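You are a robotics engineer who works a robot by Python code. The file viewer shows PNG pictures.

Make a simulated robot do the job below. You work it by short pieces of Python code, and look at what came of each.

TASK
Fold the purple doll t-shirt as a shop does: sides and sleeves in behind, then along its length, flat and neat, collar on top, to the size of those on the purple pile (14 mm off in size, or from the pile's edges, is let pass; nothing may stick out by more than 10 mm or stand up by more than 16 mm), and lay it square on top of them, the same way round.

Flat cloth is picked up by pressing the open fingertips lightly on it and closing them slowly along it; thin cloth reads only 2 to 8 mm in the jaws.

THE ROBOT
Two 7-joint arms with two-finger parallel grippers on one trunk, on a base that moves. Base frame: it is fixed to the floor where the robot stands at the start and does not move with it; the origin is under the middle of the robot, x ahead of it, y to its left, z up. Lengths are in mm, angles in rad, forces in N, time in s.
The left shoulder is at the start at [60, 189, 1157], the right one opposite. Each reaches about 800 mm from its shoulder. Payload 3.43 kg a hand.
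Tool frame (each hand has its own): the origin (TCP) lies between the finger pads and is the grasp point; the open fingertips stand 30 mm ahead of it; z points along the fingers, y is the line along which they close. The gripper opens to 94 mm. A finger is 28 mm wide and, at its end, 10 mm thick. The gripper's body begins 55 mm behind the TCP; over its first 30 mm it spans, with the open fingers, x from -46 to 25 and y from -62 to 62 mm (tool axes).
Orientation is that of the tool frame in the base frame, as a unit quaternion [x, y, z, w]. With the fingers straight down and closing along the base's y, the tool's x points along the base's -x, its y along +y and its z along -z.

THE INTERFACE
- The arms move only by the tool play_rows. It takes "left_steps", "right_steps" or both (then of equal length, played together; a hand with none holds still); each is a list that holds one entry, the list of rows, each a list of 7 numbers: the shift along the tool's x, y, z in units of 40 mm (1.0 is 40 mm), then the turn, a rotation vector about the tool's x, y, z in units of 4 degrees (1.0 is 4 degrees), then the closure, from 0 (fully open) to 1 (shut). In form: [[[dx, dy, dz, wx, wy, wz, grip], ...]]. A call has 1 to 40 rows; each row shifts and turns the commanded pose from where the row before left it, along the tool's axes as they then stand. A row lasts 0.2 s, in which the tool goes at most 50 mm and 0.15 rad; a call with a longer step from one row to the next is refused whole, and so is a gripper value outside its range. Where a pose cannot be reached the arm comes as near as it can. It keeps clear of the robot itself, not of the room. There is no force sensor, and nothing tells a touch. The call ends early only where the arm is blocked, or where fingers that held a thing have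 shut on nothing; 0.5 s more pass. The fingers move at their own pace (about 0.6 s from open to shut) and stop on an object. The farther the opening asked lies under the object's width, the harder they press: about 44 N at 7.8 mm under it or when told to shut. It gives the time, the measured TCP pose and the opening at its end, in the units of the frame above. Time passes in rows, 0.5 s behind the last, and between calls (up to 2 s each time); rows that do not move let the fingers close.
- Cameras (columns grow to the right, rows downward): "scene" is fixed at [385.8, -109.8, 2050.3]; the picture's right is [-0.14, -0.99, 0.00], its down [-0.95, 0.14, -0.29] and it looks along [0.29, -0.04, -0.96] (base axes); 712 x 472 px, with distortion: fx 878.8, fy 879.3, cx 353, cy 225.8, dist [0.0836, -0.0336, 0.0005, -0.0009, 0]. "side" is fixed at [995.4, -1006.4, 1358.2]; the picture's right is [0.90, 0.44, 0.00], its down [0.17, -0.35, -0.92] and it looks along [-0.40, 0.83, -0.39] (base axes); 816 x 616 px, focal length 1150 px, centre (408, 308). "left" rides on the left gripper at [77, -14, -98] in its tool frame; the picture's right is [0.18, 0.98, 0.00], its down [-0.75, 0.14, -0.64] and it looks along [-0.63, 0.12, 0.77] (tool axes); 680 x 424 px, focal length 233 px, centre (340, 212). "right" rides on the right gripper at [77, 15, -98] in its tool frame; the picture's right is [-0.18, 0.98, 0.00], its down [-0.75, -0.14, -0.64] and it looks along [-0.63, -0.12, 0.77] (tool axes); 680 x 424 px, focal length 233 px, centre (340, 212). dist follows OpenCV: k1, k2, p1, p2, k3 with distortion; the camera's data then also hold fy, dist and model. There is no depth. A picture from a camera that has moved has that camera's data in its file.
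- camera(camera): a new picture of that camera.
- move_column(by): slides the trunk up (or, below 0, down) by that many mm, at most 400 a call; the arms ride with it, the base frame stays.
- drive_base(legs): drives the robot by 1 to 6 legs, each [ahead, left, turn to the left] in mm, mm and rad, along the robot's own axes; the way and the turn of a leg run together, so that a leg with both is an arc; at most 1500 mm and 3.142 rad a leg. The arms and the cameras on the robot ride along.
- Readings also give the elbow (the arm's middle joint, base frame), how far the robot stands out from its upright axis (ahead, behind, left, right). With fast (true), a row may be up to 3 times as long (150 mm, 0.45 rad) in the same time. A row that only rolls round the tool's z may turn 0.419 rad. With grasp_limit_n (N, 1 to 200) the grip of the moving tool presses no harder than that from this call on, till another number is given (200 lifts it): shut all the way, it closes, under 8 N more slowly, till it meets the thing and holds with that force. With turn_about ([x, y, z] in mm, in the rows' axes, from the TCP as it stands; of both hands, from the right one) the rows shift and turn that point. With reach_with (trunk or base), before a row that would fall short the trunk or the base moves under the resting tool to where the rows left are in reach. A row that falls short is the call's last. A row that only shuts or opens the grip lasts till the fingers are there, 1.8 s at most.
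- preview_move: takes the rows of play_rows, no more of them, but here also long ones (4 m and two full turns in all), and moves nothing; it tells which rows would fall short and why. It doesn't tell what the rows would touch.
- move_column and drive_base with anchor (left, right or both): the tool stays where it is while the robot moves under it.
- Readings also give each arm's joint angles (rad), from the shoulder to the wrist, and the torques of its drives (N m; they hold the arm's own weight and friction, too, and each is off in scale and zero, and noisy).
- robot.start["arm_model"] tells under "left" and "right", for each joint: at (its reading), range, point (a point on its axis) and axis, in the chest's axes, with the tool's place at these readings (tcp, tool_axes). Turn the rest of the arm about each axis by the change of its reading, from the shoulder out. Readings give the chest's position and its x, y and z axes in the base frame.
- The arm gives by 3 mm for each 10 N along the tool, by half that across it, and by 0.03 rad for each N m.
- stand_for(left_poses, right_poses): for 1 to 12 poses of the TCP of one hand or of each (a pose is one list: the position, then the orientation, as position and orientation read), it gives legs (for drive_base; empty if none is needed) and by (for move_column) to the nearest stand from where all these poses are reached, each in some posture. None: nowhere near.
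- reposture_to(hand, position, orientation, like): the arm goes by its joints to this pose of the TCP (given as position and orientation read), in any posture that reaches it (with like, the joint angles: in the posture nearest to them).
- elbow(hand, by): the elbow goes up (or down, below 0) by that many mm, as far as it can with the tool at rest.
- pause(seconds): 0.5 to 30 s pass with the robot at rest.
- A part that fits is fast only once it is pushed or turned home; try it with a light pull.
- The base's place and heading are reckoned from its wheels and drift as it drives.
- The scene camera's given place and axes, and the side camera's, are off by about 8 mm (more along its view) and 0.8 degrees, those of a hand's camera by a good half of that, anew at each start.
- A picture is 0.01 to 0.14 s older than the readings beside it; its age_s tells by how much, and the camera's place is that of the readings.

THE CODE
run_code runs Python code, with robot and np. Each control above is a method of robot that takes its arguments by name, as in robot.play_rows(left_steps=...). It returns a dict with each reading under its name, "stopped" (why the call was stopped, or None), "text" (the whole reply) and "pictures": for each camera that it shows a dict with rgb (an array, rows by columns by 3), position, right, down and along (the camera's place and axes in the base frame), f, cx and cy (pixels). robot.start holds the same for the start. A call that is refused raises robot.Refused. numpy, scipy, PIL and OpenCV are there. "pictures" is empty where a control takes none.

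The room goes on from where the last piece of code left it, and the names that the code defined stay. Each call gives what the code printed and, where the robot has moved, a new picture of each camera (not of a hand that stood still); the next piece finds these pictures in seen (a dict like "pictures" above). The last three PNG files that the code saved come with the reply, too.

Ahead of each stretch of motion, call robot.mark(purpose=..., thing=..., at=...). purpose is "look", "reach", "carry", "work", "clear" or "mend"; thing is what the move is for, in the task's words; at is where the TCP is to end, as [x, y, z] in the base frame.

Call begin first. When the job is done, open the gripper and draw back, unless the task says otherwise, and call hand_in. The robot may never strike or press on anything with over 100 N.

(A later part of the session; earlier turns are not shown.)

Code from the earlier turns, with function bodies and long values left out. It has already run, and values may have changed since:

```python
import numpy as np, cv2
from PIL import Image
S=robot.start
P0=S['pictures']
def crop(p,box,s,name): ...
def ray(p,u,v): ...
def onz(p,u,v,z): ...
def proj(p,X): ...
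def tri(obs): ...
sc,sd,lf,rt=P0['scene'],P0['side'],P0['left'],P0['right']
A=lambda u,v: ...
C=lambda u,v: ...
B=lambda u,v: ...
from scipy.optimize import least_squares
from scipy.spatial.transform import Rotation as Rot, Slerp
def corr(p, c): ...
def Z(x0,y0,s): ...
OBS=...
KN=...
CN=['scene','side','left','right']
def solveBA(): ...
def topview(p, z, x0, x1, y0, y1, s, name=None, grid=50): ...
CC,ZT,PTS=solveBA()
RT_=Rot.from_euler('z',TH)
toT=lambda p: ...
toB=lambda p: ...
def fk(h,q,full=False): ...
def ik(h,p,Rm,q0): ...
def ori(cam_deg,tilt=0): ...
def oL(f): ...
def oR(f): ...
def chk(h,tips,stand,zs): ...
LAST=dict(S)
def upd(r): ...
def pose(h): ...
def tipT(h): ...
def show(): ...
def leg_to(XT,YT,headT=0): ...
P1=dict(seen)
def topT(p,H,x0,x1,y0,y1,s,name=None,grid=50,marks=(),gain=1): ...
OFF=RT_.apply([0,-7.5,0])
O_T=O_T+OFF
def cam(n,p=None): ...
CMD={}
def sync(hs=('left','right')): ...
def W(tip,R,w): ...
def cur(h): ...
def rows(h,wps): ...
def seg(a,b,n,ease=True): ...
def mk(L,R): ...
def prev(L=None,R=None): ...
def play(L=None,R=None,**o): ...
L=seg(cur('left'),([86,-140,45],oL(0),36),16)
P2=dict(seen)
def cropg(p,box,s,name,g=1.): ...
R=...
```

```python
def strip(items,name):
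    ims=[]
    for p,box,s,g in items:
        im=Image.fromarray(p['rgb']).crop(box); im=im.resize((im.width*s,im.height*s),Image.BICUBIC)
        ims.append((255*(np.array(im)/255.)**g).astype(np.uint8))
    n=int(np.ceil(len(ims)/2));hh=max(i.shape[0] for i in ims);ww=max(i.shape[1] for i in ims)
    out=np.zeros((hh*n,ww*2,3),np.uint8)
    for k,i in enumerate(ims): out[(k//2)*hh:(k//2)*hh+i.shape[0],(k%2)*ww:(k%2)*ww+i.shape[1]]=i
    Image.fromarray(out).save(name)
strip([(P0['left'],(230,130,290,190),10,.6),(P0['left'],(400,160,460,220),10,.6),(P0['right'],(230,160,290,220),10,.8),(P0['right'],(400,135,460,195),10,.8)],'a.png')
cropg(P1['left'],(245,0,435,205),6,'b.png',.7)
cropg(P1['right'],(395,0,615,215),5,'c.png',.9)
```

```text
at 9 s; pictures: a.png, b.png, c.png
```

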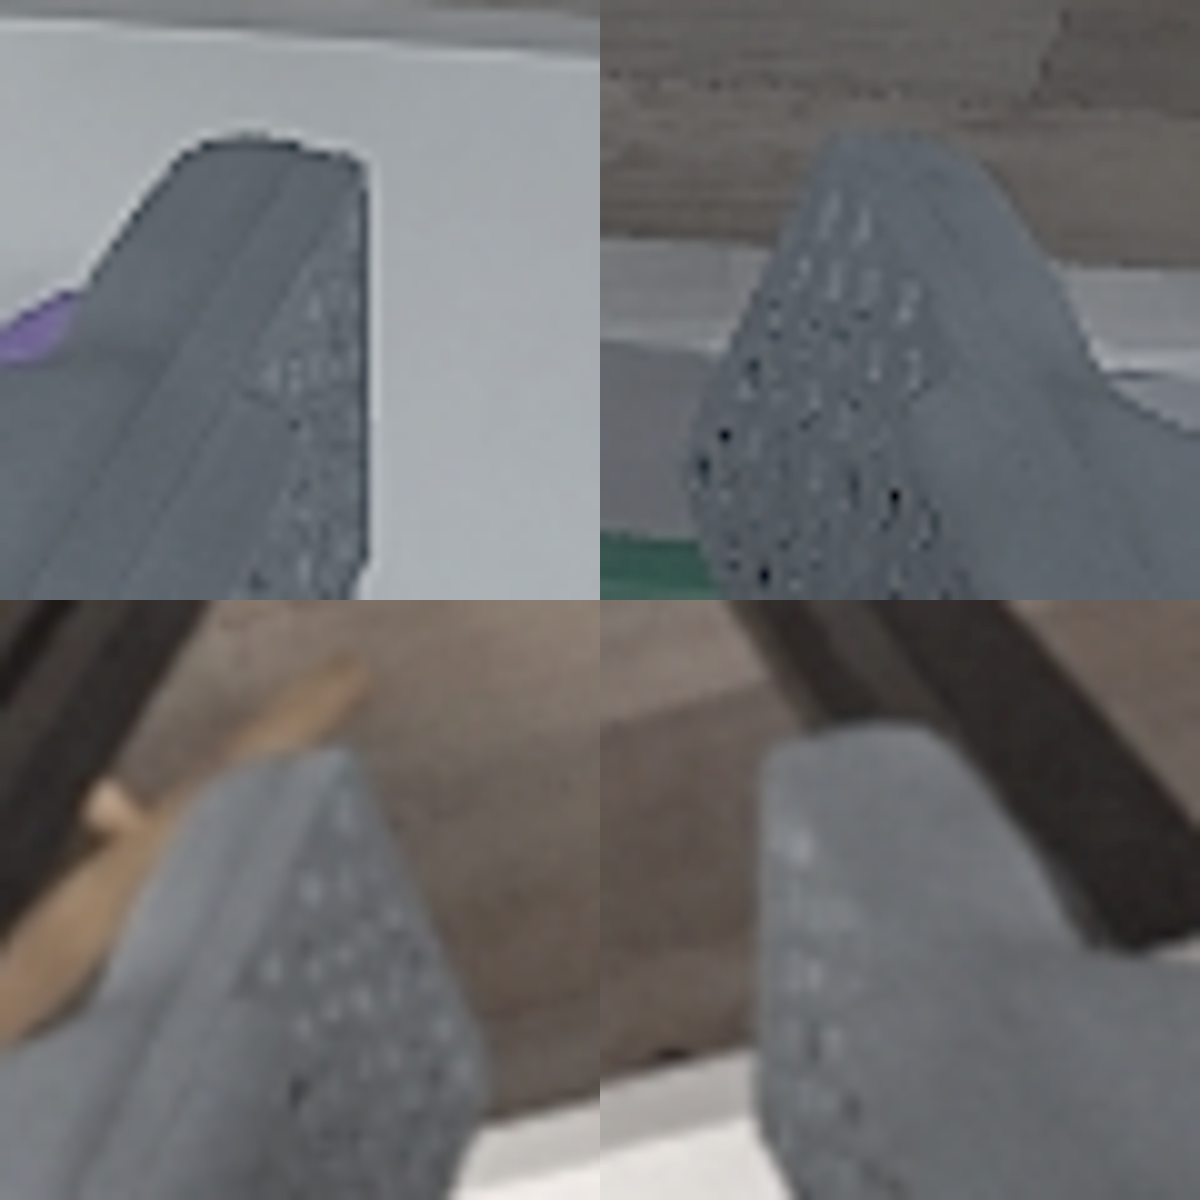

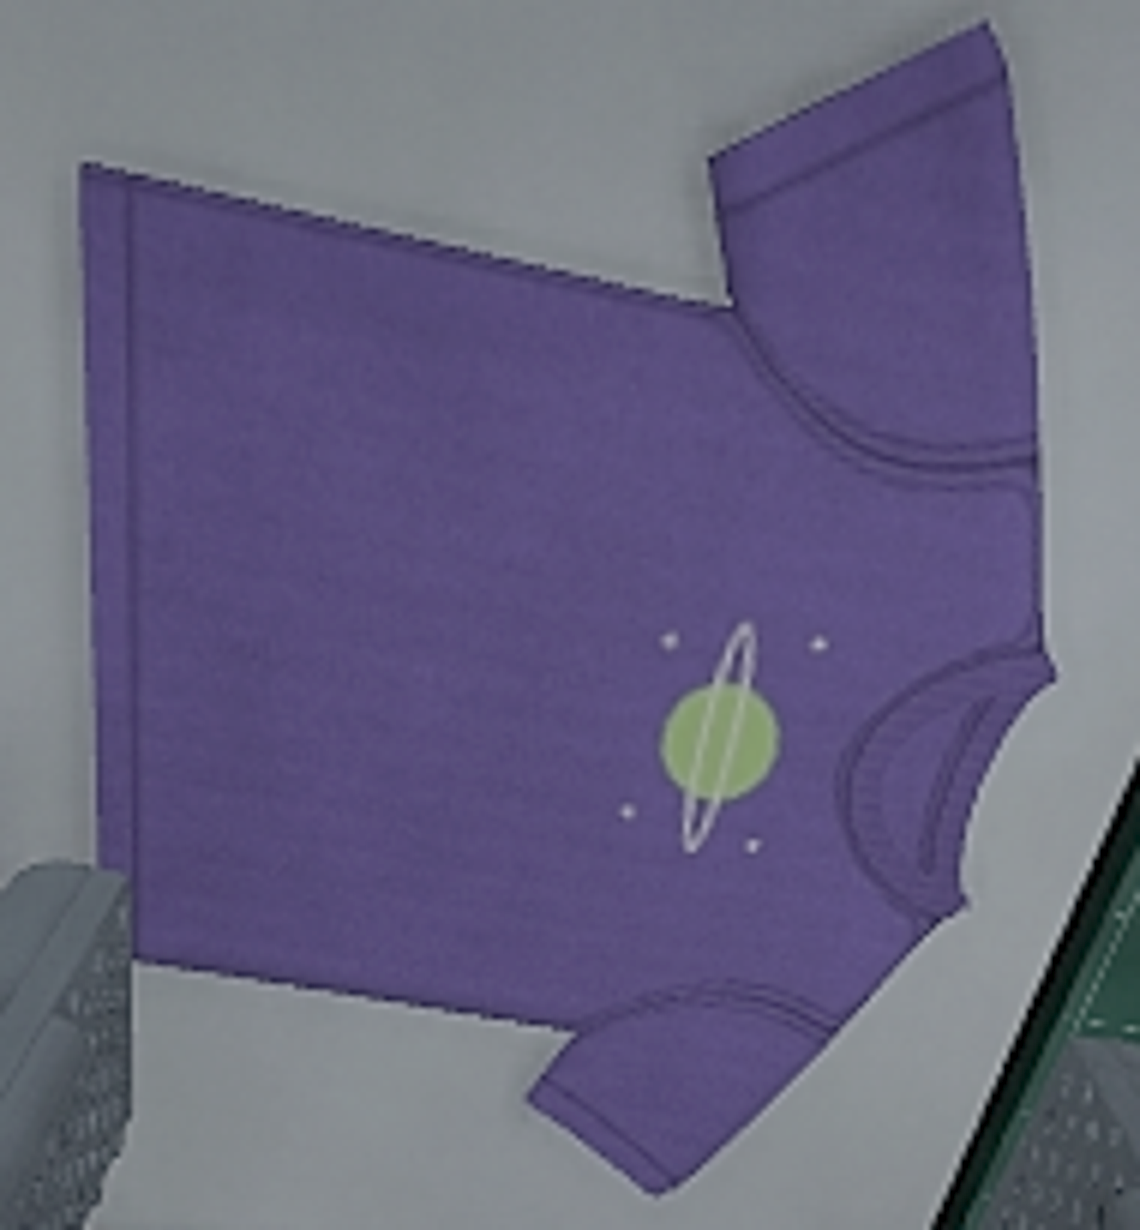

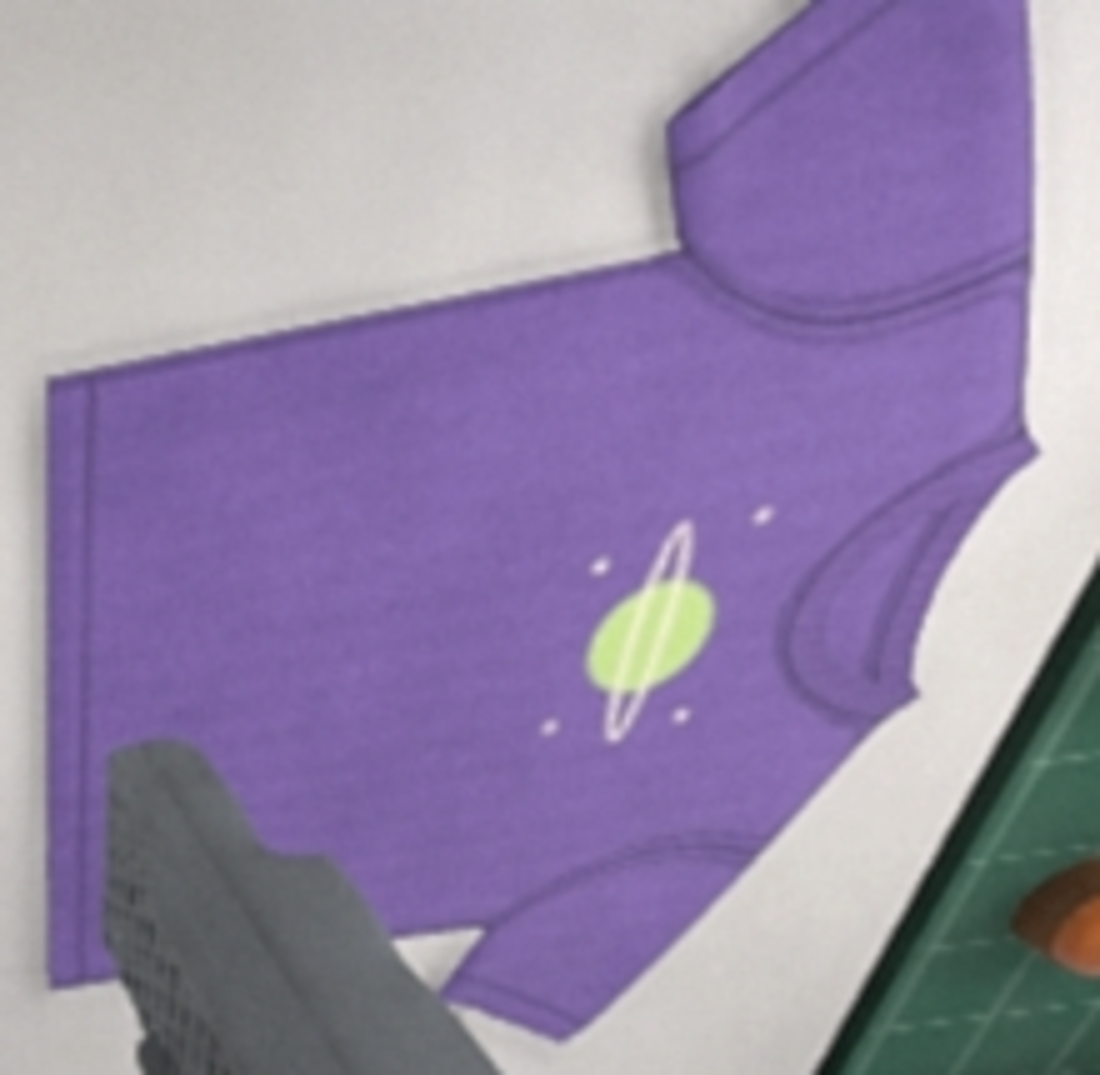

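```python
L1=Z(245,0,6);R1=Z(395,0,5);L2=Z(270,20,3);R2a=Z(270,110,8);R2c=Z(0,0,6)
# views: id -> (camera name, picture, after drive?)
V={'sc':('scene',sc,0),'sd':('side',sd,0),'l0':('left',lf,0),'r0':('right',rt,0),'l1':('left',P1['left'],1),'r1':('right',P1['right'],1),'l2':('left',P2['left'],1),'r2':('right',P2['right'],1)}
vid={'scene':'sc','side':'sd','left':'l0','right':'r0'}
OB={n:[(vid[c],u,v) for c,p,u,v in OBS[n][0]] for n in OBS}
HC={n:OBS[n][1] for n in OBS}
def add(n,v,uv,h=None):
    OB.setdefault(n,[]).append((v,*uv));HC.setdefault(n,h)
for n,uv in dict(hn=(79,162),slt=(988,20),slb=(707,158),pit=(732,308),cn=(1058,680),cf=(970,905),s1=(819,644),s2=(670,640),s3=(628,811),s4=(753,845),planet=(720,742)).items():add(n,'l1',L1(*uv))
for n,uv in dict(hn=(47,378),slb=(667,124),pit=(682,250),cn=(1041,452),cf=(921,695),s1=(763,515),s2=(600,567),s3=(549,727),s4=(681,715),planet=(651,636)).items():add(n,'r1',R1(*uv))
for n,uv in dict(slt=(72,353),slb=(201,597),cn=(989,32),s1=(710,454),s2=(629,603),s3=(801,631),s4=(941,506)).items():add(n,'l2',L2(*uv))
add('hn','r2',R2a(753,146))
add('hf','r2',R2c(317,1106),4);add('hf','sc',A(911,131));add('hf','r1',R1(50,990))
add('pp','r1',Z(290,160,10)(411,506))
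# fingertip inner corners, tool frame
def toolcam(h):
    p=dict(P0[h]);pos=np.array(S[h+'_position']);R=Rot.from_quat(S[h+'_orientation']).inv()
    p['position']=R.apply(p['position']-pos)
    for k in('right','down','along'):p[k]=R.apply(p[k])
    return p
TC={h:toolcam(h) for h in('left','right')}
FT=[('left',1,-47.05,Z(230,130,10)(370,158)),('left',-1,-47.05,Z(230,130,10)(372,560)),('left',1,47.05,Z(400,160,10)(232,130)),('left',-1,47.05,Z(400,160,10)(82,455)),
    ('right',1,-47.05,Z(230,160,10)(348,142)),('right',-1,-47.05,Z(230,160,10)(492,475)),('right',1,47.05,Z(400,135,10)(162,140)),('right',-1,47.05,Z(400,135,10)(152,495))]
def shiftcam(p,t,yaw=0,about=None):
    q=dict(p);R=Rot.from_rotvec(yaw if np.ndim(yaw) else [0,0,yaw]);a=np.array(p['position']) if about is None else about
    q['position']=R.apply(np.array(p['position'])-a)+a+t
    for k in('right','down','along'):q[k]=R.apply(p[k])
    return q
HV=['l0','r0','l1','r1','l2','r2'];B1=np.array([312.8,-309.7,0])
def BA2():
    names=list(OB);X0=np.array([PTS[n] if n in PTS else [960,-343,782] for n in names])
    def unpack(x):
        c={n:x[6*i:6*i+6]*[1,1,1,.001,.001,.001] for i,n in enumerate(CN)}
        return c,x[24],x[25:28],x[28],dict(zip(HV,x[29:65].reshape(6,6))),x[65:].reshape(-1,3)
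    def f(x):
        c,zt,od,fw,e,X=unpack(x);r=[];cs={}
        for n in CN:
            s=np.array([5,5,8,.009,.009,.009]) if n in('scene','side') else np.array([3,3,3,.006,.006,.006]);r+=list(c[n]/s)
        r+=list(od/[10,10,10]);r.append((fw-12)/1.5)
        for v,(cn,p,d) in V.items():
            q=corr(p,c[cn])
            if v in e:q=shiftcam(q,e[v][:3],e[v][3:]*.001);r+=list(e[v]/[1.8,1.8,1.8,3,3,3])
            if d:q=shiftcam(q,[od[0],od[1],0],od[2]*.001,B1)
            cs[v]=q
        for n,Xi in zip(names,X):
            for v,u,w in OB[n]:r+=list((proj(cs[v],Xi)[0]-[u,w])/0.5)
            if HC[n] is not None:r.append((Xi[2]-zt-HC[n])/1.5)
        for cn,p,Xk,uv,s in KN:r+=list((proj(corr(p,c[cn]),Xk)[0]-uv)/(2*s))
        for h,sx,y,uv in FT:r+=list((proj(corr(TC[h],c[h]),[sx*fw,y,30])[0]-uv)/0.6)
        return np.array(r)
    s=least_squares(f,np.r_[np.zeros(24),778,0,7,0,12,np.zeros(36),X0.ravel()])
    c,zt,od,fw,e,X=unpack(s.x);print('cost',s.cost,len(s.fun),'zt',zt,'od',od,'fw',fw)
    for i,n in enumerate(CN):print(n,s.x[6*i:6*i+6])
    for v in e:print(v,e[v])
    return c,zt,od,e,dict(zip(names,X))
c2,zt2,od2,e2,X2=BA2()
for n in X2:print(n,X2[n])
```

```text
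cost 44.78231194141265 274 zt 777.0360104986645 od [0.3 3.6 3.9] fw 13.184282441963683
scene [-1.4 -1.2 -3.1  2.4  0.9 -2.6]
side [ -4.9   2.6   2.5   1.2 -10.5   2.1]
left [-2.1 -1.7  2.5 -1.3  2.6  5.4]
right [-2.  -0.3 -2.5  4.7  8.1 -0.7]
l0 [ 1.4 -1.6  1.  -1.8 -1.2  0.3]
r0 [-2.6  0.4  0.4 -0.3  1.9  1.4]
l1 [ 0.3 -0.8  0.2 -1.1 -1.1  1.2]
r1 [-1.6  0.6 -0.8 -1.3  0.5  4.5]
l2 [ 3.1  0.7  0.4  1.3 -4.6 -1.7]
r2 [-1.7 -0.3 -1.5 -0.5  1.9  0.2]
tc1 [513.9  10.6 777.8]
tc2 [ 586.9 -658.8  777.2]
planet [ 799.  -122.2  781.7]
s1 [ 754.5 -100.2  781.9]
s2 [ 769.4 -153.3  782. ]
s3 [ 834.7 -147.8  781.9]
s4 [833.1 -95.2 781.7]
slb [ 634.6 -188.6  782.8]
slt [ 581.6 -122.   781.5]
pit [ 667.5 -169.1  780.1]
cn [740.   -8.9 780.6]
cf [832.1   1.1 780.6]
hn [ 691.9 -372.   779.9]
pp [ 942.8 -522.6  834.6]
ysp [802.8 113.4 818.1]
rsp [745.  182.  817.4]
psp [844.  193.3 817.2]
gc [700.   46.3 776.6]
hf [ 958.9 -342.7  781.8]
at 9 s; pictures: none, as the robot has not moved
```

```python
CC=c2;ZT=777.0
def cam(n,p=None):
    q=corr(seen[n] if p is None else p,CC[n])
    if n in('scene','side'):   # into the odometry frame
        q=shiftcam(q,[-od2[0],-od2[1],0],-od2[2]*.001,B1)
    return q
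def ptT(n,u,v,H,p=None):
    t=toT(onz(cam(n,p),u,v,ZT+H));t[2]-=ZT;return t
print('sleeve tip',ptT('left',*L2(72,353),4),'cuff low',ptT('left',*L2(201,597),5),'collar',ptT('left',*L2(989,32),4))
print('hem near',ptT('right',*R2a(753,146),3),'hem far',ptT('right',*R2c(317,1106),4))
print('scene: hem near',ptT('scene',*A(1109,769),3),'sleeve',ptT('scene',*A(490,1156),4))
show()
```

```text
sleeve tip [  48.4 -136.4    4. ] cuff low [  93.6 -209.5    5. ] collar [216.9 -41.6   4. ]
hem near [ 135.5 -395.9    3. ] hem far [ 408.5 -396.5    4. ]
scene: hem near [ 133.6 -396.1    3. ] sleeve [  51.6 -136.1    4. ]
left tip [  85.  -138.1   47. ] z [0.0, 0.0, -1.0] x [0.002, 1.0, 0.0] open 35.0 q [-0.134, 0.915, 0.702, 1.728, -0.002, -0.204, -1.433] tq [0.3, -10.13, -4.76, 0.38, 0.01, 0.04, -0.02]
right tip [ 155.4 -381.9   48. ] z [0.002, 0.004, -1.0] x [-0.002, -1.0, -0.004] open 31.1 q [-0.288, 1.033, 0.503, 1.552, 0.042, 0.049, -1.326] tq [-1.16, -12.62, -6.97, -1.09, 0.03, 0.02, 0.06]
base [312.8, -309.7, 0.104] chest [313.6, -312.3, 1276.9] t 9.4
at 9 s; pictures: none, as the robot has not moved
```

```python
L=seg(cur('left'),([83,-138,8],oL(0),36),3,False)+seg(([83,-138,8],oL(0),36),([83,-138,-1],oL(0),36),3,False)
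R=seg(cur('right'),([158.5,-381,9],oR(0),32),3,False)+seg(([158.5,-381,9],oR(0),32),([158.5,-381,0],oR(0),32),3,False)
r=play(L,R);show()
strip([(robot.camera(camera='left')['pictures']['left'],(260,100,460,260),3,.6),(robot.camera(camera='right')['pictures']['right'],(240,100,440,260),3,.8)],'a.png')
```

```text
left meas-cmd [-1.2  1.8  5.4] ang [-0.1 -0.1 -0.1]
right meas-cmd [-1.9  1.1  5.4] ang [ 0.2 -0.3 -0.1]
left tip [  81.9 -136.3    4.4] z [0.001, -0.001, -1.0] x [0.002, 1.0, -0.001] open 35.0 q [-0.124, 1.068, 0.707, 1.597, -0.007, -0.23, -1.435] tq [0.26, -6.91, -2.34, 0.64, -0.06, 0.28, -0.01]
right tip [ 156.8 -379.8    5.4] z [0.004, 0.004, -1.0] x [-0.002, -1.0, -0.004] open 31.1 q [-0.295, 1.183, 0.494, 1.422, 0.037, 0.037, -1.314] tq [-1.83, -10.08, -5.3, -0.84, -0.04, -0.13, 0.0]
base [312.8, -309.7, 0.104] chest [312.1, -312.8, 1277.4] t 10.8
at 11 s; pictures: scene, right, left, side, a.png
```

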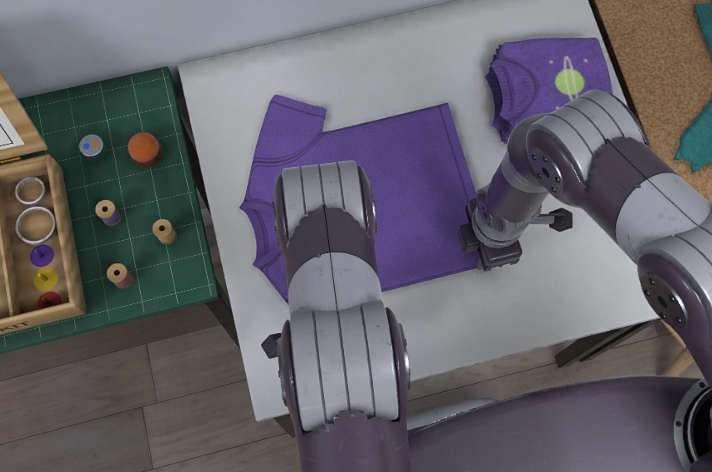

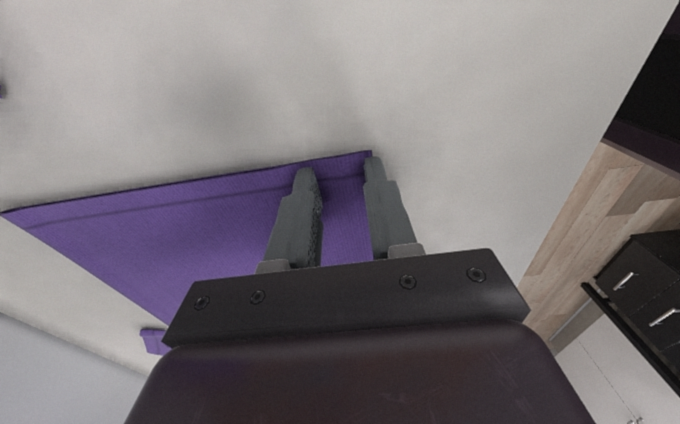

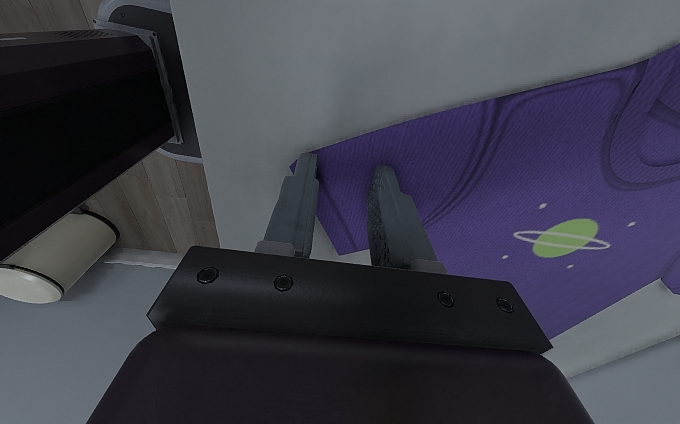

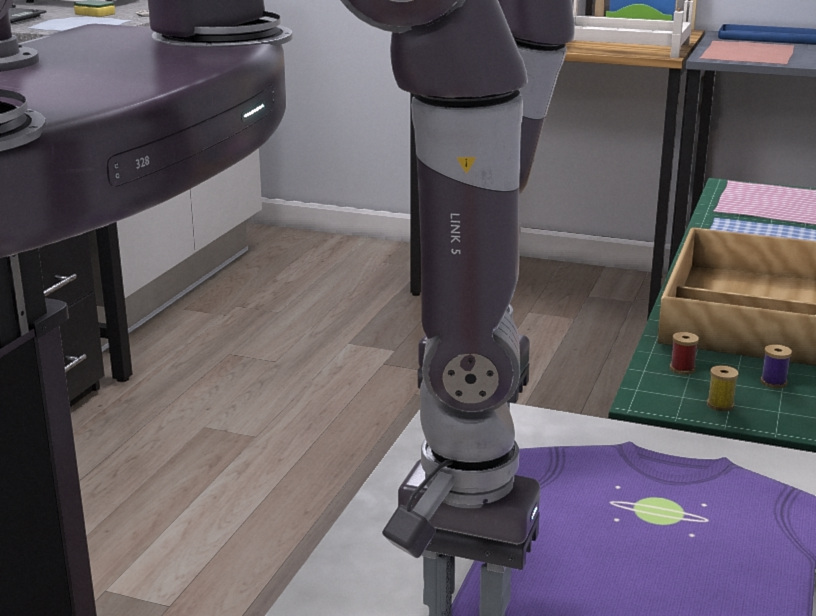

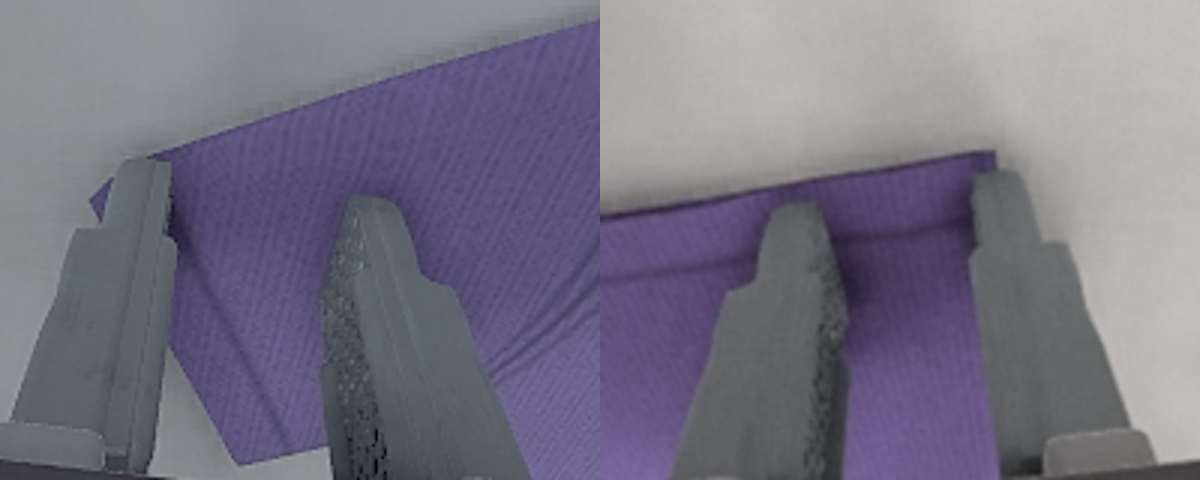

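```python
robot.mark(purpose='reach',thing="pinch the t-shirt's near sleeve and hem corner",at=pose('left')[0].tolist())
wl=[32,28,24,20,16,12,6,0,0];wr=[28,24,20,16,12,8,4,0,0]
L=[([83,-138,0.5],oL(0),w) for w in wl];R=[([158.5,-381,0.5],oR(0),w) for w in wr]
r=play(L,R);show()
def close(name='a.png'):
    a=robot.camera(camera='left')['pictures']['left'];b=robot.camera(camera='right')['pictures']['right']
    strip([(a,(270,90,420,240),4,.6),(b,(260,90,410,240),4,.8)],name)
close()
```

```text
left meas-cmd [-1.4  2.   4. ] ang [-0.2  0.  -0.1]
right meas-cmd [-0.4  2.2  5. ] ang [ 0.1 -0.5 -0.3]
left tip [  81.6 -136.1    4.5] z [-0.0, -0.003, -1.0] x [0.002, 1.0, -0.003] open 3.1 q [-0.124, 1.065, 0.709, 1.599, -0.014, -0.23, -1.431] tq [0.57, -9.0, -4.08, -0.2, 0.08, -0.24, -0.01]
right tip [ 158.3 -378.8    5.5] z [0.009, 0.002, -1.0] x [-0.005, -1.0, -0.002] open 4.9 q [-0.297, 1.185, 0.487, 1.424, -0.012, 0.037, -1.262] tq [-0.82, -9.84, -4.71, -0.02, -0.04, 0.1, 0.03]
base [312.8, -309.7, 0.104] chest [312.1, -312.4, 1277.0] t 18.4
at 18 s; pictures: scene, right, left, side, a.png
```

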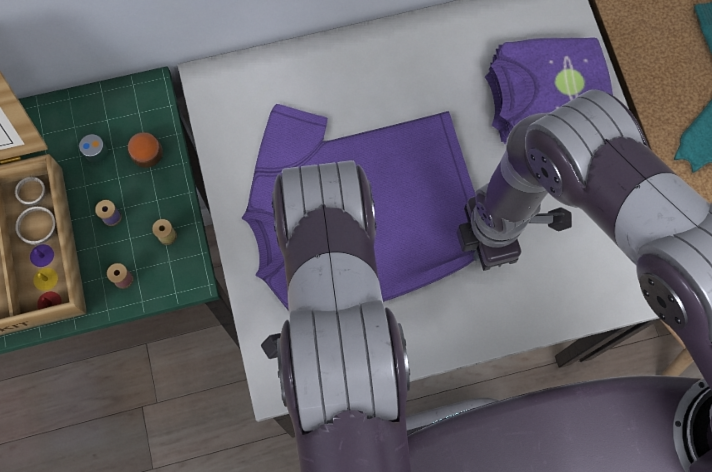

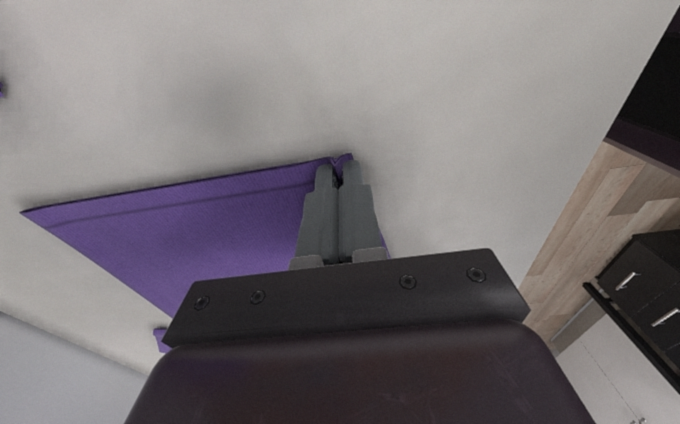

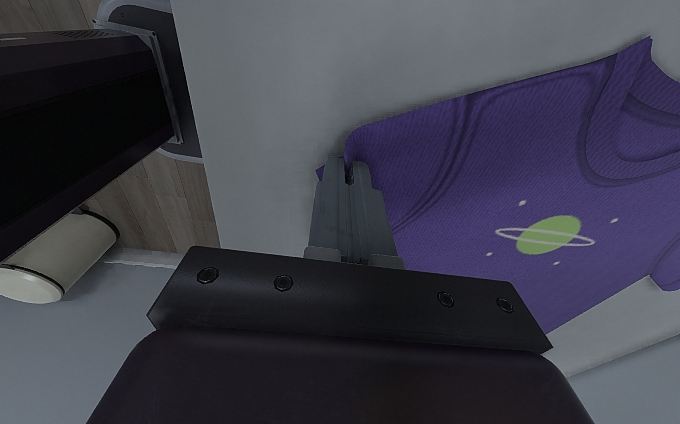

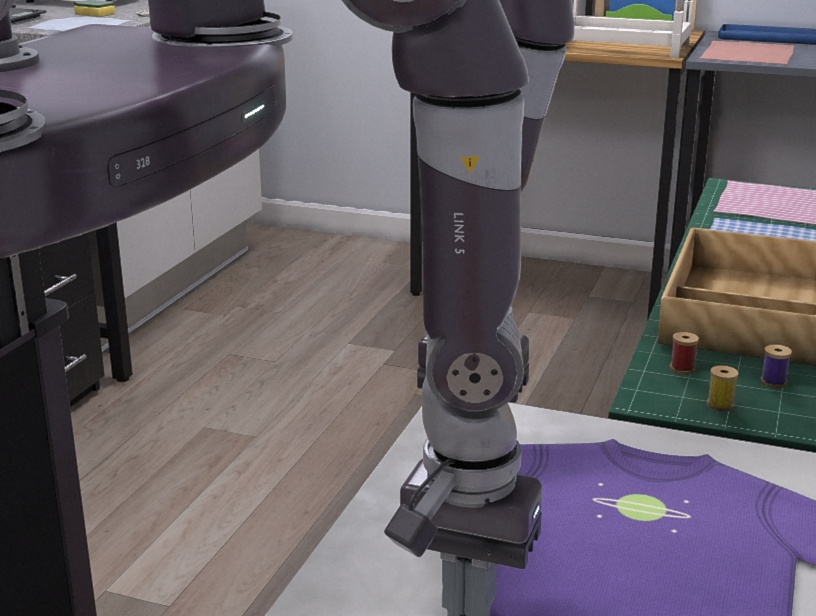

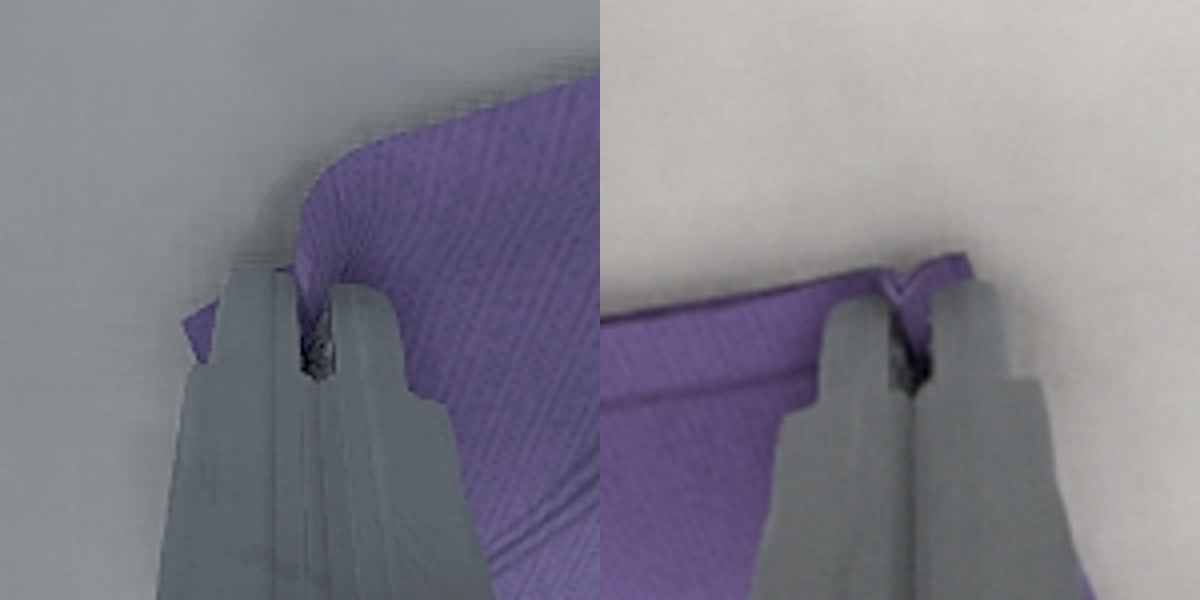

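```python
DA=69.
def liftpath(n,Xh,HR):
    L=[];R=[]
    for i in range(1,n+1):
        t=i/n;s=0.4*t+0.6*(3*t*t-2*t**3)
        H=0.5+HR*s;X=158.5+(Xh-158.5)*s
        th=np.radians(90)*(1-np.exp(-H/70))/(1-np.exp(-HR/70))
        d=DA+(75.5-DA)*np.exp(-H/25)
        R.append(([X,-381,H],oR(0),0));L.append(([X-d*np.cos(th),-138,H+d*np.sin(th)],oL(0),0))
    return L,R
L,R=liftpath(20,50,328)
print(np.array([l[0] for l in L]))
kw,_=mk(L,R);print(robot.preview_move(**kw)['text'])
```

```text
[[  83.4 -138.    21.7]
 [  85.4 -138.    45.8]
 [  89.  -138.    71.2]
 [  93.2 -138.    96.3]
 [  97.1 -138.   120.6]
 [  99.8 -138.   144. ]
 [ 100.9 -138.   166.7]
 [ 100.4 -138.   188.9]
 [  98.2 -138.   211. ]
 [  94.9 -138.   232.9]
 [  90.5 -138.   254.5]
 [  85.6 -138.   275.6]
 [  80.3 -138.   296.1]
 [  74.9 -138.   315.6]
 [  69.5 -138.   333.9]
 [  64.5 -138.   350.8]
 [  59.9 -138.   365.9]
 [  55.9 -138.   378.9]
 [  52.5 -138.   389.5]
 [  50.  -138.   397.5]]
every row is in reach
at 18 s; pictures: scene, side
```

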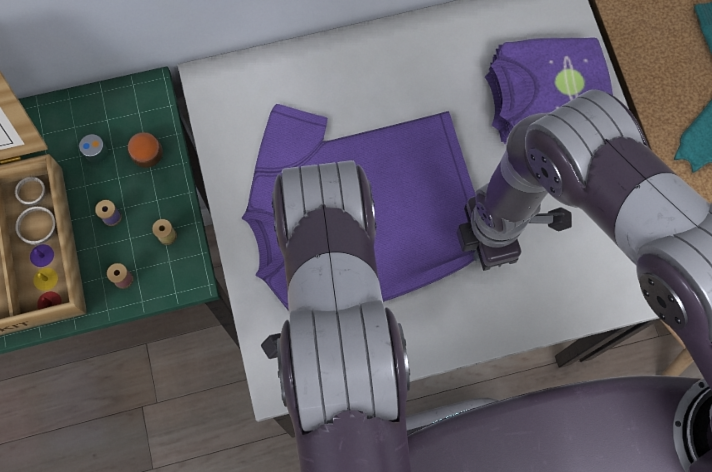

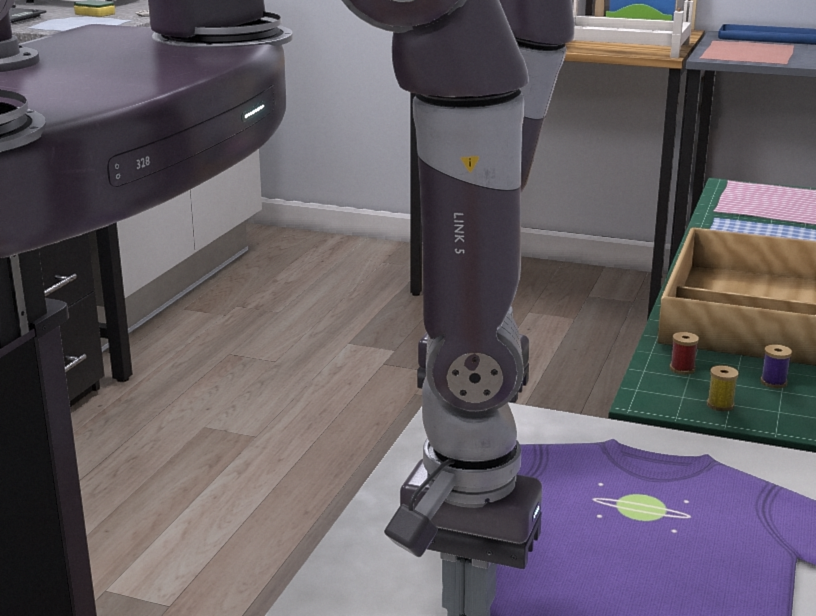

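```python
robot.mark(purpose='work',thing='turn the t-shirt face down',at=toB([50,-138,ZT+428]).tolist())
Lrest,Rrest=L[8:],R[8:]
r=play(L[:8],R[:8]);show()
```

```text
left meas-cmd [-1.7  1.8  1.7] ang [-0.2  0.  -0.1]
right meas-cmd [-1.8  1.1  1.6] ang [ 0.1 -0.2 -0.3]
left tip [  98.6 -136.3  190.6] z [-0.0, -0.003, -1.0] x [0.002, 1.0, -0.003] open 3.1 q [-0.12, 0.536, 0.447, 2.129, 0.047, 0.026, -1.496] tq [0.09, -9.79, -5.59, -0.49, -0.02, -0.05, 0.04]
right tip [ 116.5 -379.8  123.9] z [0.004, 0.001, -1.0] x [-0.005, -1.0, -0.001] open 4.9 q [-0.332, 0.651, 0.698, 1.738, 0.007, 0.051, -1.246] tq [-1.05, -11.55, -6.8, -0.7, -0.11, -0.09, 0.07]
base [312.8, -309.7, 0.104] chest [313.5, -312.0, 1277.1] t 20.8
at 21 s; pictures: scene, right, left, side
```

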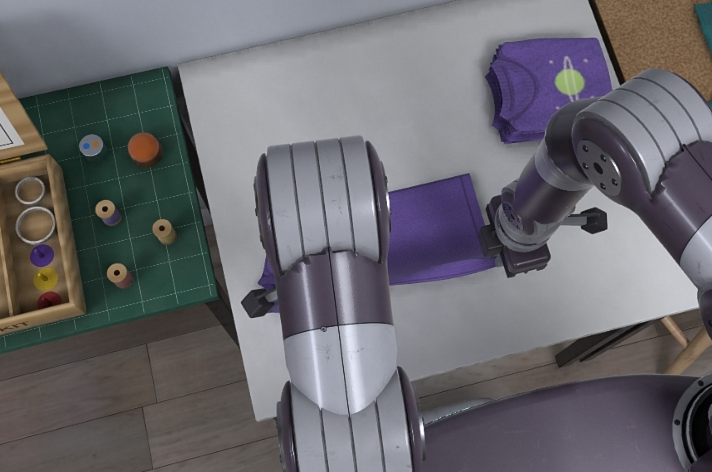

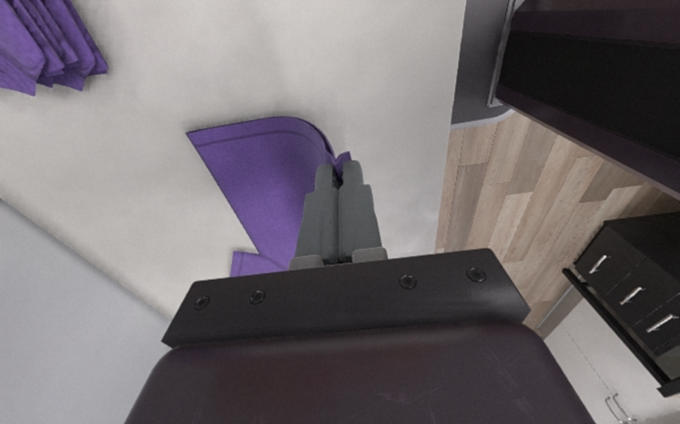

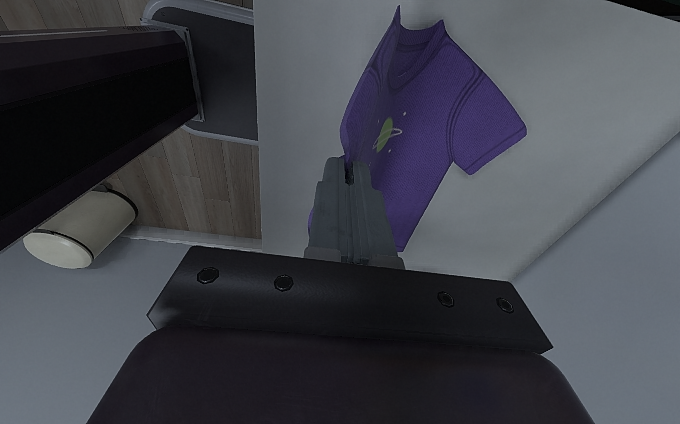

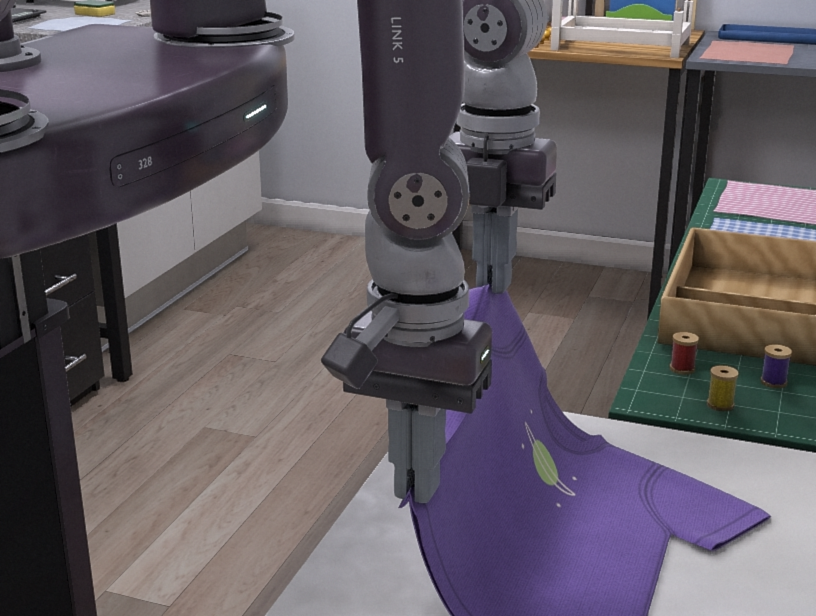

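```python
r=play(Lrest,Rrest);show()
```

```text
left meas-cmd [-1.5  2.   1.5] ang [-0.2  0.  -0.2]
right meas-cmd [-1.5  1.1  2.2] ang [ 0.1 -0.2 -0.3]
left tip [  48.5 -136.1  399. ] z [-0.0, -0.003, -1.0] x [0.004, 1.0, -0.003] open 3.1 q [-0.143, -0.101, 0.129, 2.398, 0.005, 0.712, -1.429] tq [0.65, -4.46, -4.86, -3.82, 0.01, 0.09, -0.05]
right tip [  48.6 -379.8  330.7] z [0.004, 0.001, -1.0] x [-0.005, -1.0, -0.001] open 4.9 q [-0.421, -0.047, 0.471, 2.234, 0.002, 0.48, -1.152] tq [-0.61, -5.8, -6.69, -3.13, -0.04, 0.01, 0.01]
base [312.8, -309.7, 0.104] chest [312.3, -312.3, 1277.3] t 24.2
at 24 s; pictures: scene, right, left, side
```

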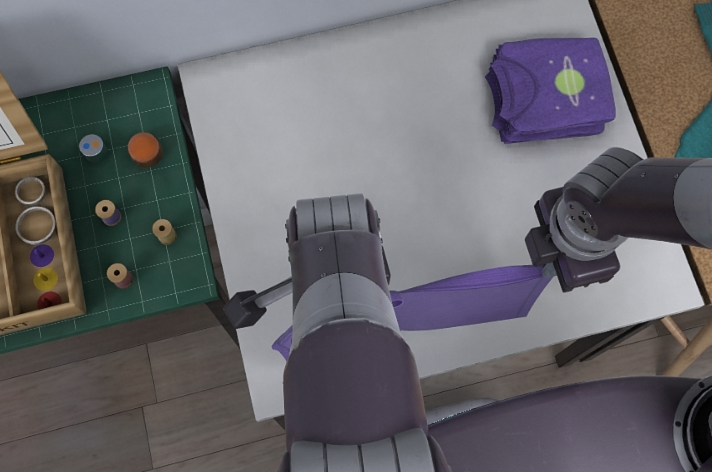

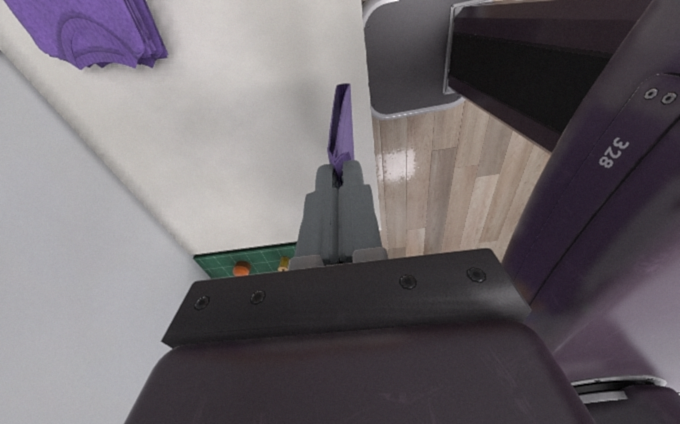

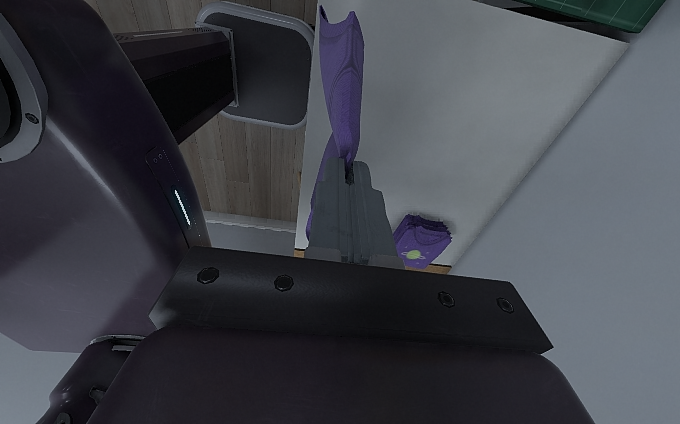

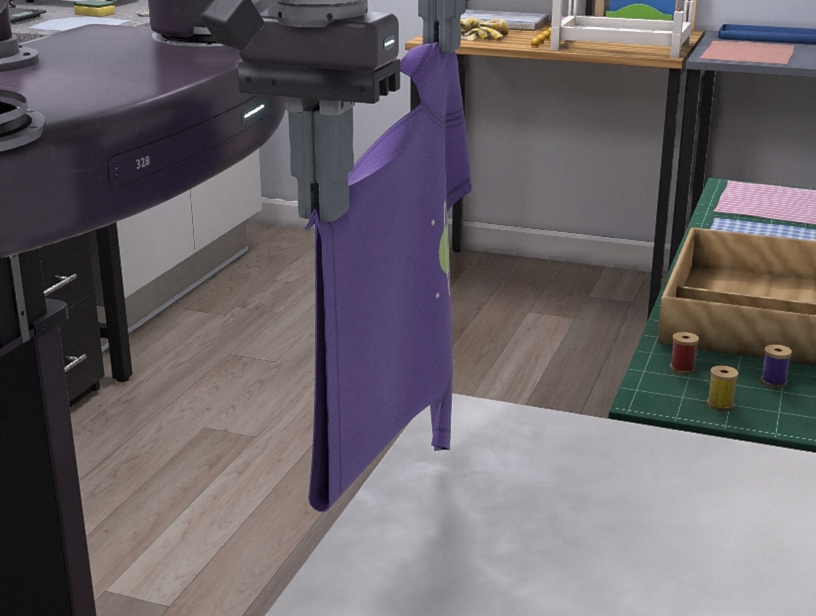

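```python
from scipy.interpolate import PchipInterpolator as PC
def spline(keys,n,ease=True):
    K=np.array(keys,float);d=np.r_[0,np.cumsum(np.linalg.norm(np.diff(K[:,:2],axis=0),axis=1))];d/=d[-1]
    t=np.arange(1,n+1)/n
    if ease:t=0.5*t+0.5*(3*t*t-2*t**3)
    return PC(d,K)(t)
# X_R,H_R,theta,tilt
K=spline([(50,328.5,90,0),(92,300,88,0),(150,252,85,0),(212,200,81,3),(297,120,76,10),(335,70,72,15),(350,45,70,18)],24)
R=[([k[0],-381,k[1]],oR(k[3]*.6),0) for k in K]
L=[([k[0]+DA*np.cos(np.radians(k[2])),-138,k[1]+DA*np.sin(np.radians(k[2]))],oL(k[3]),0) for k in K]
def pv(L=None,R=None):
    kw,_=mk(L,R);t=robot.preview_move(**kw)['text'];print(t);return t.startswith('every row is in reach')
if pv(L,R):
    robot.mark(purpose='work',thing='lay the t-shirt face down',at=W(*L[-1])[0].tolist())
    r=play(L[:8],R[:8]);show();Lrest,Rrest=L[8:],R[8:]
```

```text
every row is in reach
left meas-cmd [-2.   1.3  1.5] ang [-0.2 -0.2 -0.1]
right meas-cmd [-2.9  1.7  1.9] ang [ 0.1 -0.2 -0.1]
left tip [ 151.7 -136.8  324.1] z [0.003, -0.003, -1.0] x [0.002, 1.0, -0.003] open 3.1 q [-0.099, 0.307, 0.213, 2.07, 0.007, 0.548, -1.477] tq [0.23, -8.17, -6.71, -3.4, 0.01, 0.02, -0.03]
right tip [ 145.1 -379.3  255.8] z [0.004, 0.001, -1.0] x [-0.002, -1.0, -0.001] open 4.9 q [-0.305, 0.351, 0.511, 1.873, 0.002, 0.401, -1.265] tq [-0.63, -10.06, -7.87, -2.83, -0.12, -0.08, 0.05]
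base [312.8, -309.7, 0.104] chest [312.6, -312.2, 1277.3] t 28.0
at 28 s; pictures: scene, right, left, side
```

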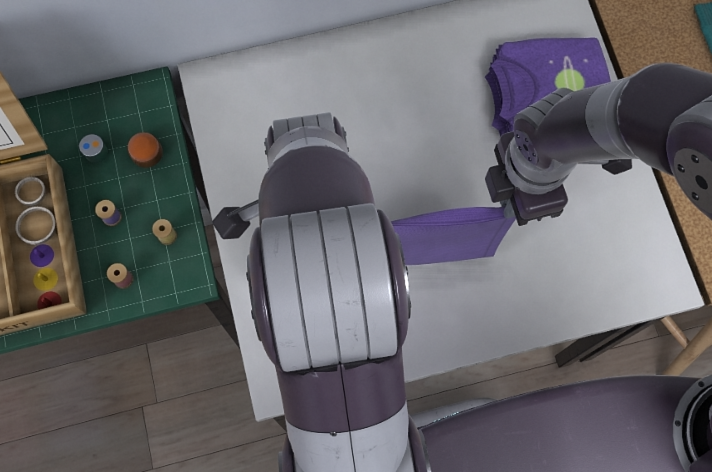

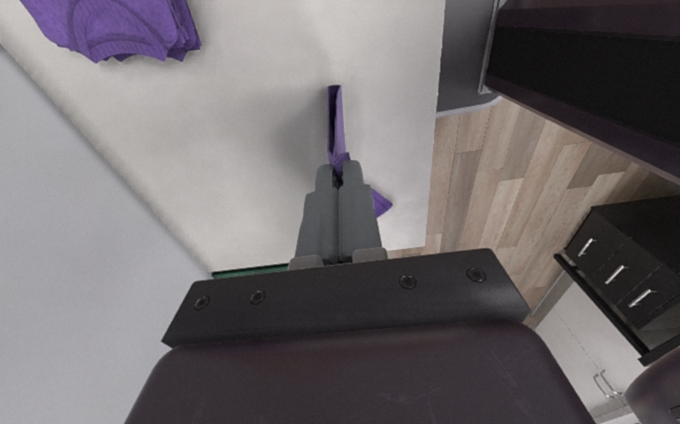

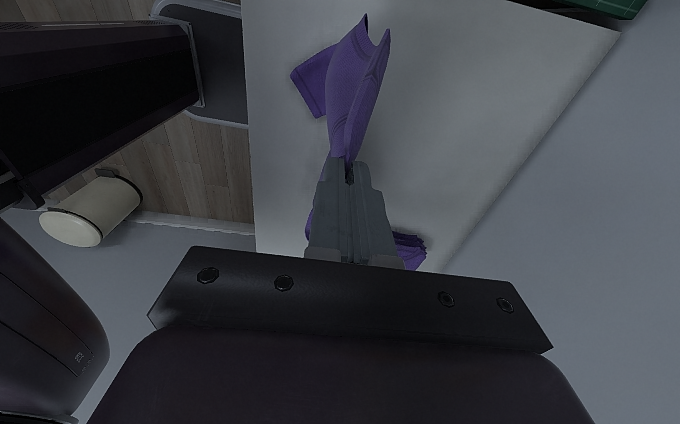

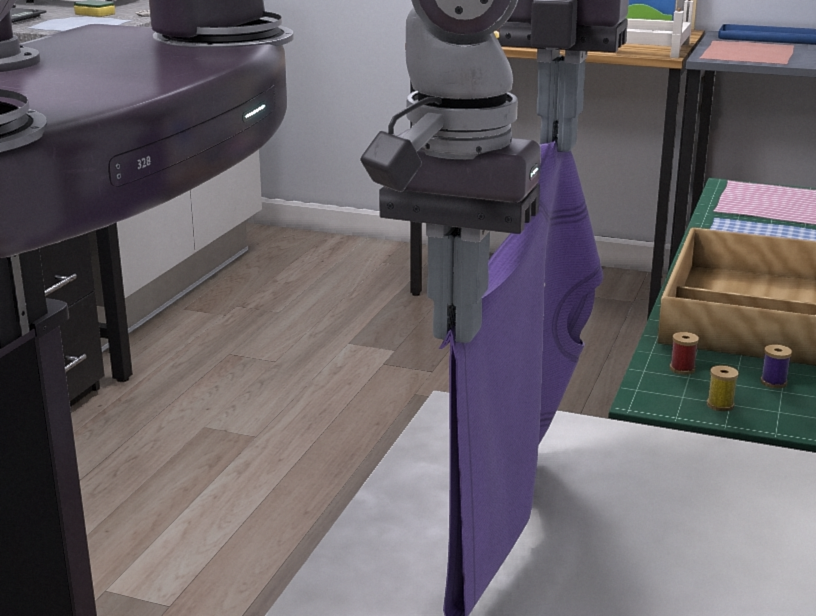

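```python
r=play(Lrest,Rrest);show()
topT(cam('left'),4,0,450,-450,20,2.4,'a.png',gain=1.7)
topT(cam('right'),4,0,450,-450,20,2.4,'b.png')
```

```text
left meas-cmd [-1.3  1.   2.3] ang [-0.   0.1  0. ]
right meas-cmd [-1.2  1.2  1.7] ang [ 0.1  0.1 -0.1]
left tip [ 372.3 -137.   112.2] z [0.308, 0.0, -0.951] x [-0.001, 1.0, -0.0] open 3.1 q [-0.07, 1.185, 0.206, 1.225, -0.11, 0.211, -1.395] tq [0.01, -15.42, -8.9, -3.4, 0.03, -0.31, -0.05]
right tip [ 348.7 -379.8   46.7] z [0.186, 0.001, -0.983] x [-0.001, -1.0, -0.001] open 4.5 q [-0.209, 1.367, 0.291, 0.888, -0.093, 0.412, -1.285] tq [-0.4, -16.46, -9.19, -3.55, -0.08, -0.28, 0.02]
base [312.8, -309.7, 0.104] chest [314.6, -312.0, 1277.1] t 33.5
at 34 s; pictures: scene, right, left, side, a.png, b.png
```

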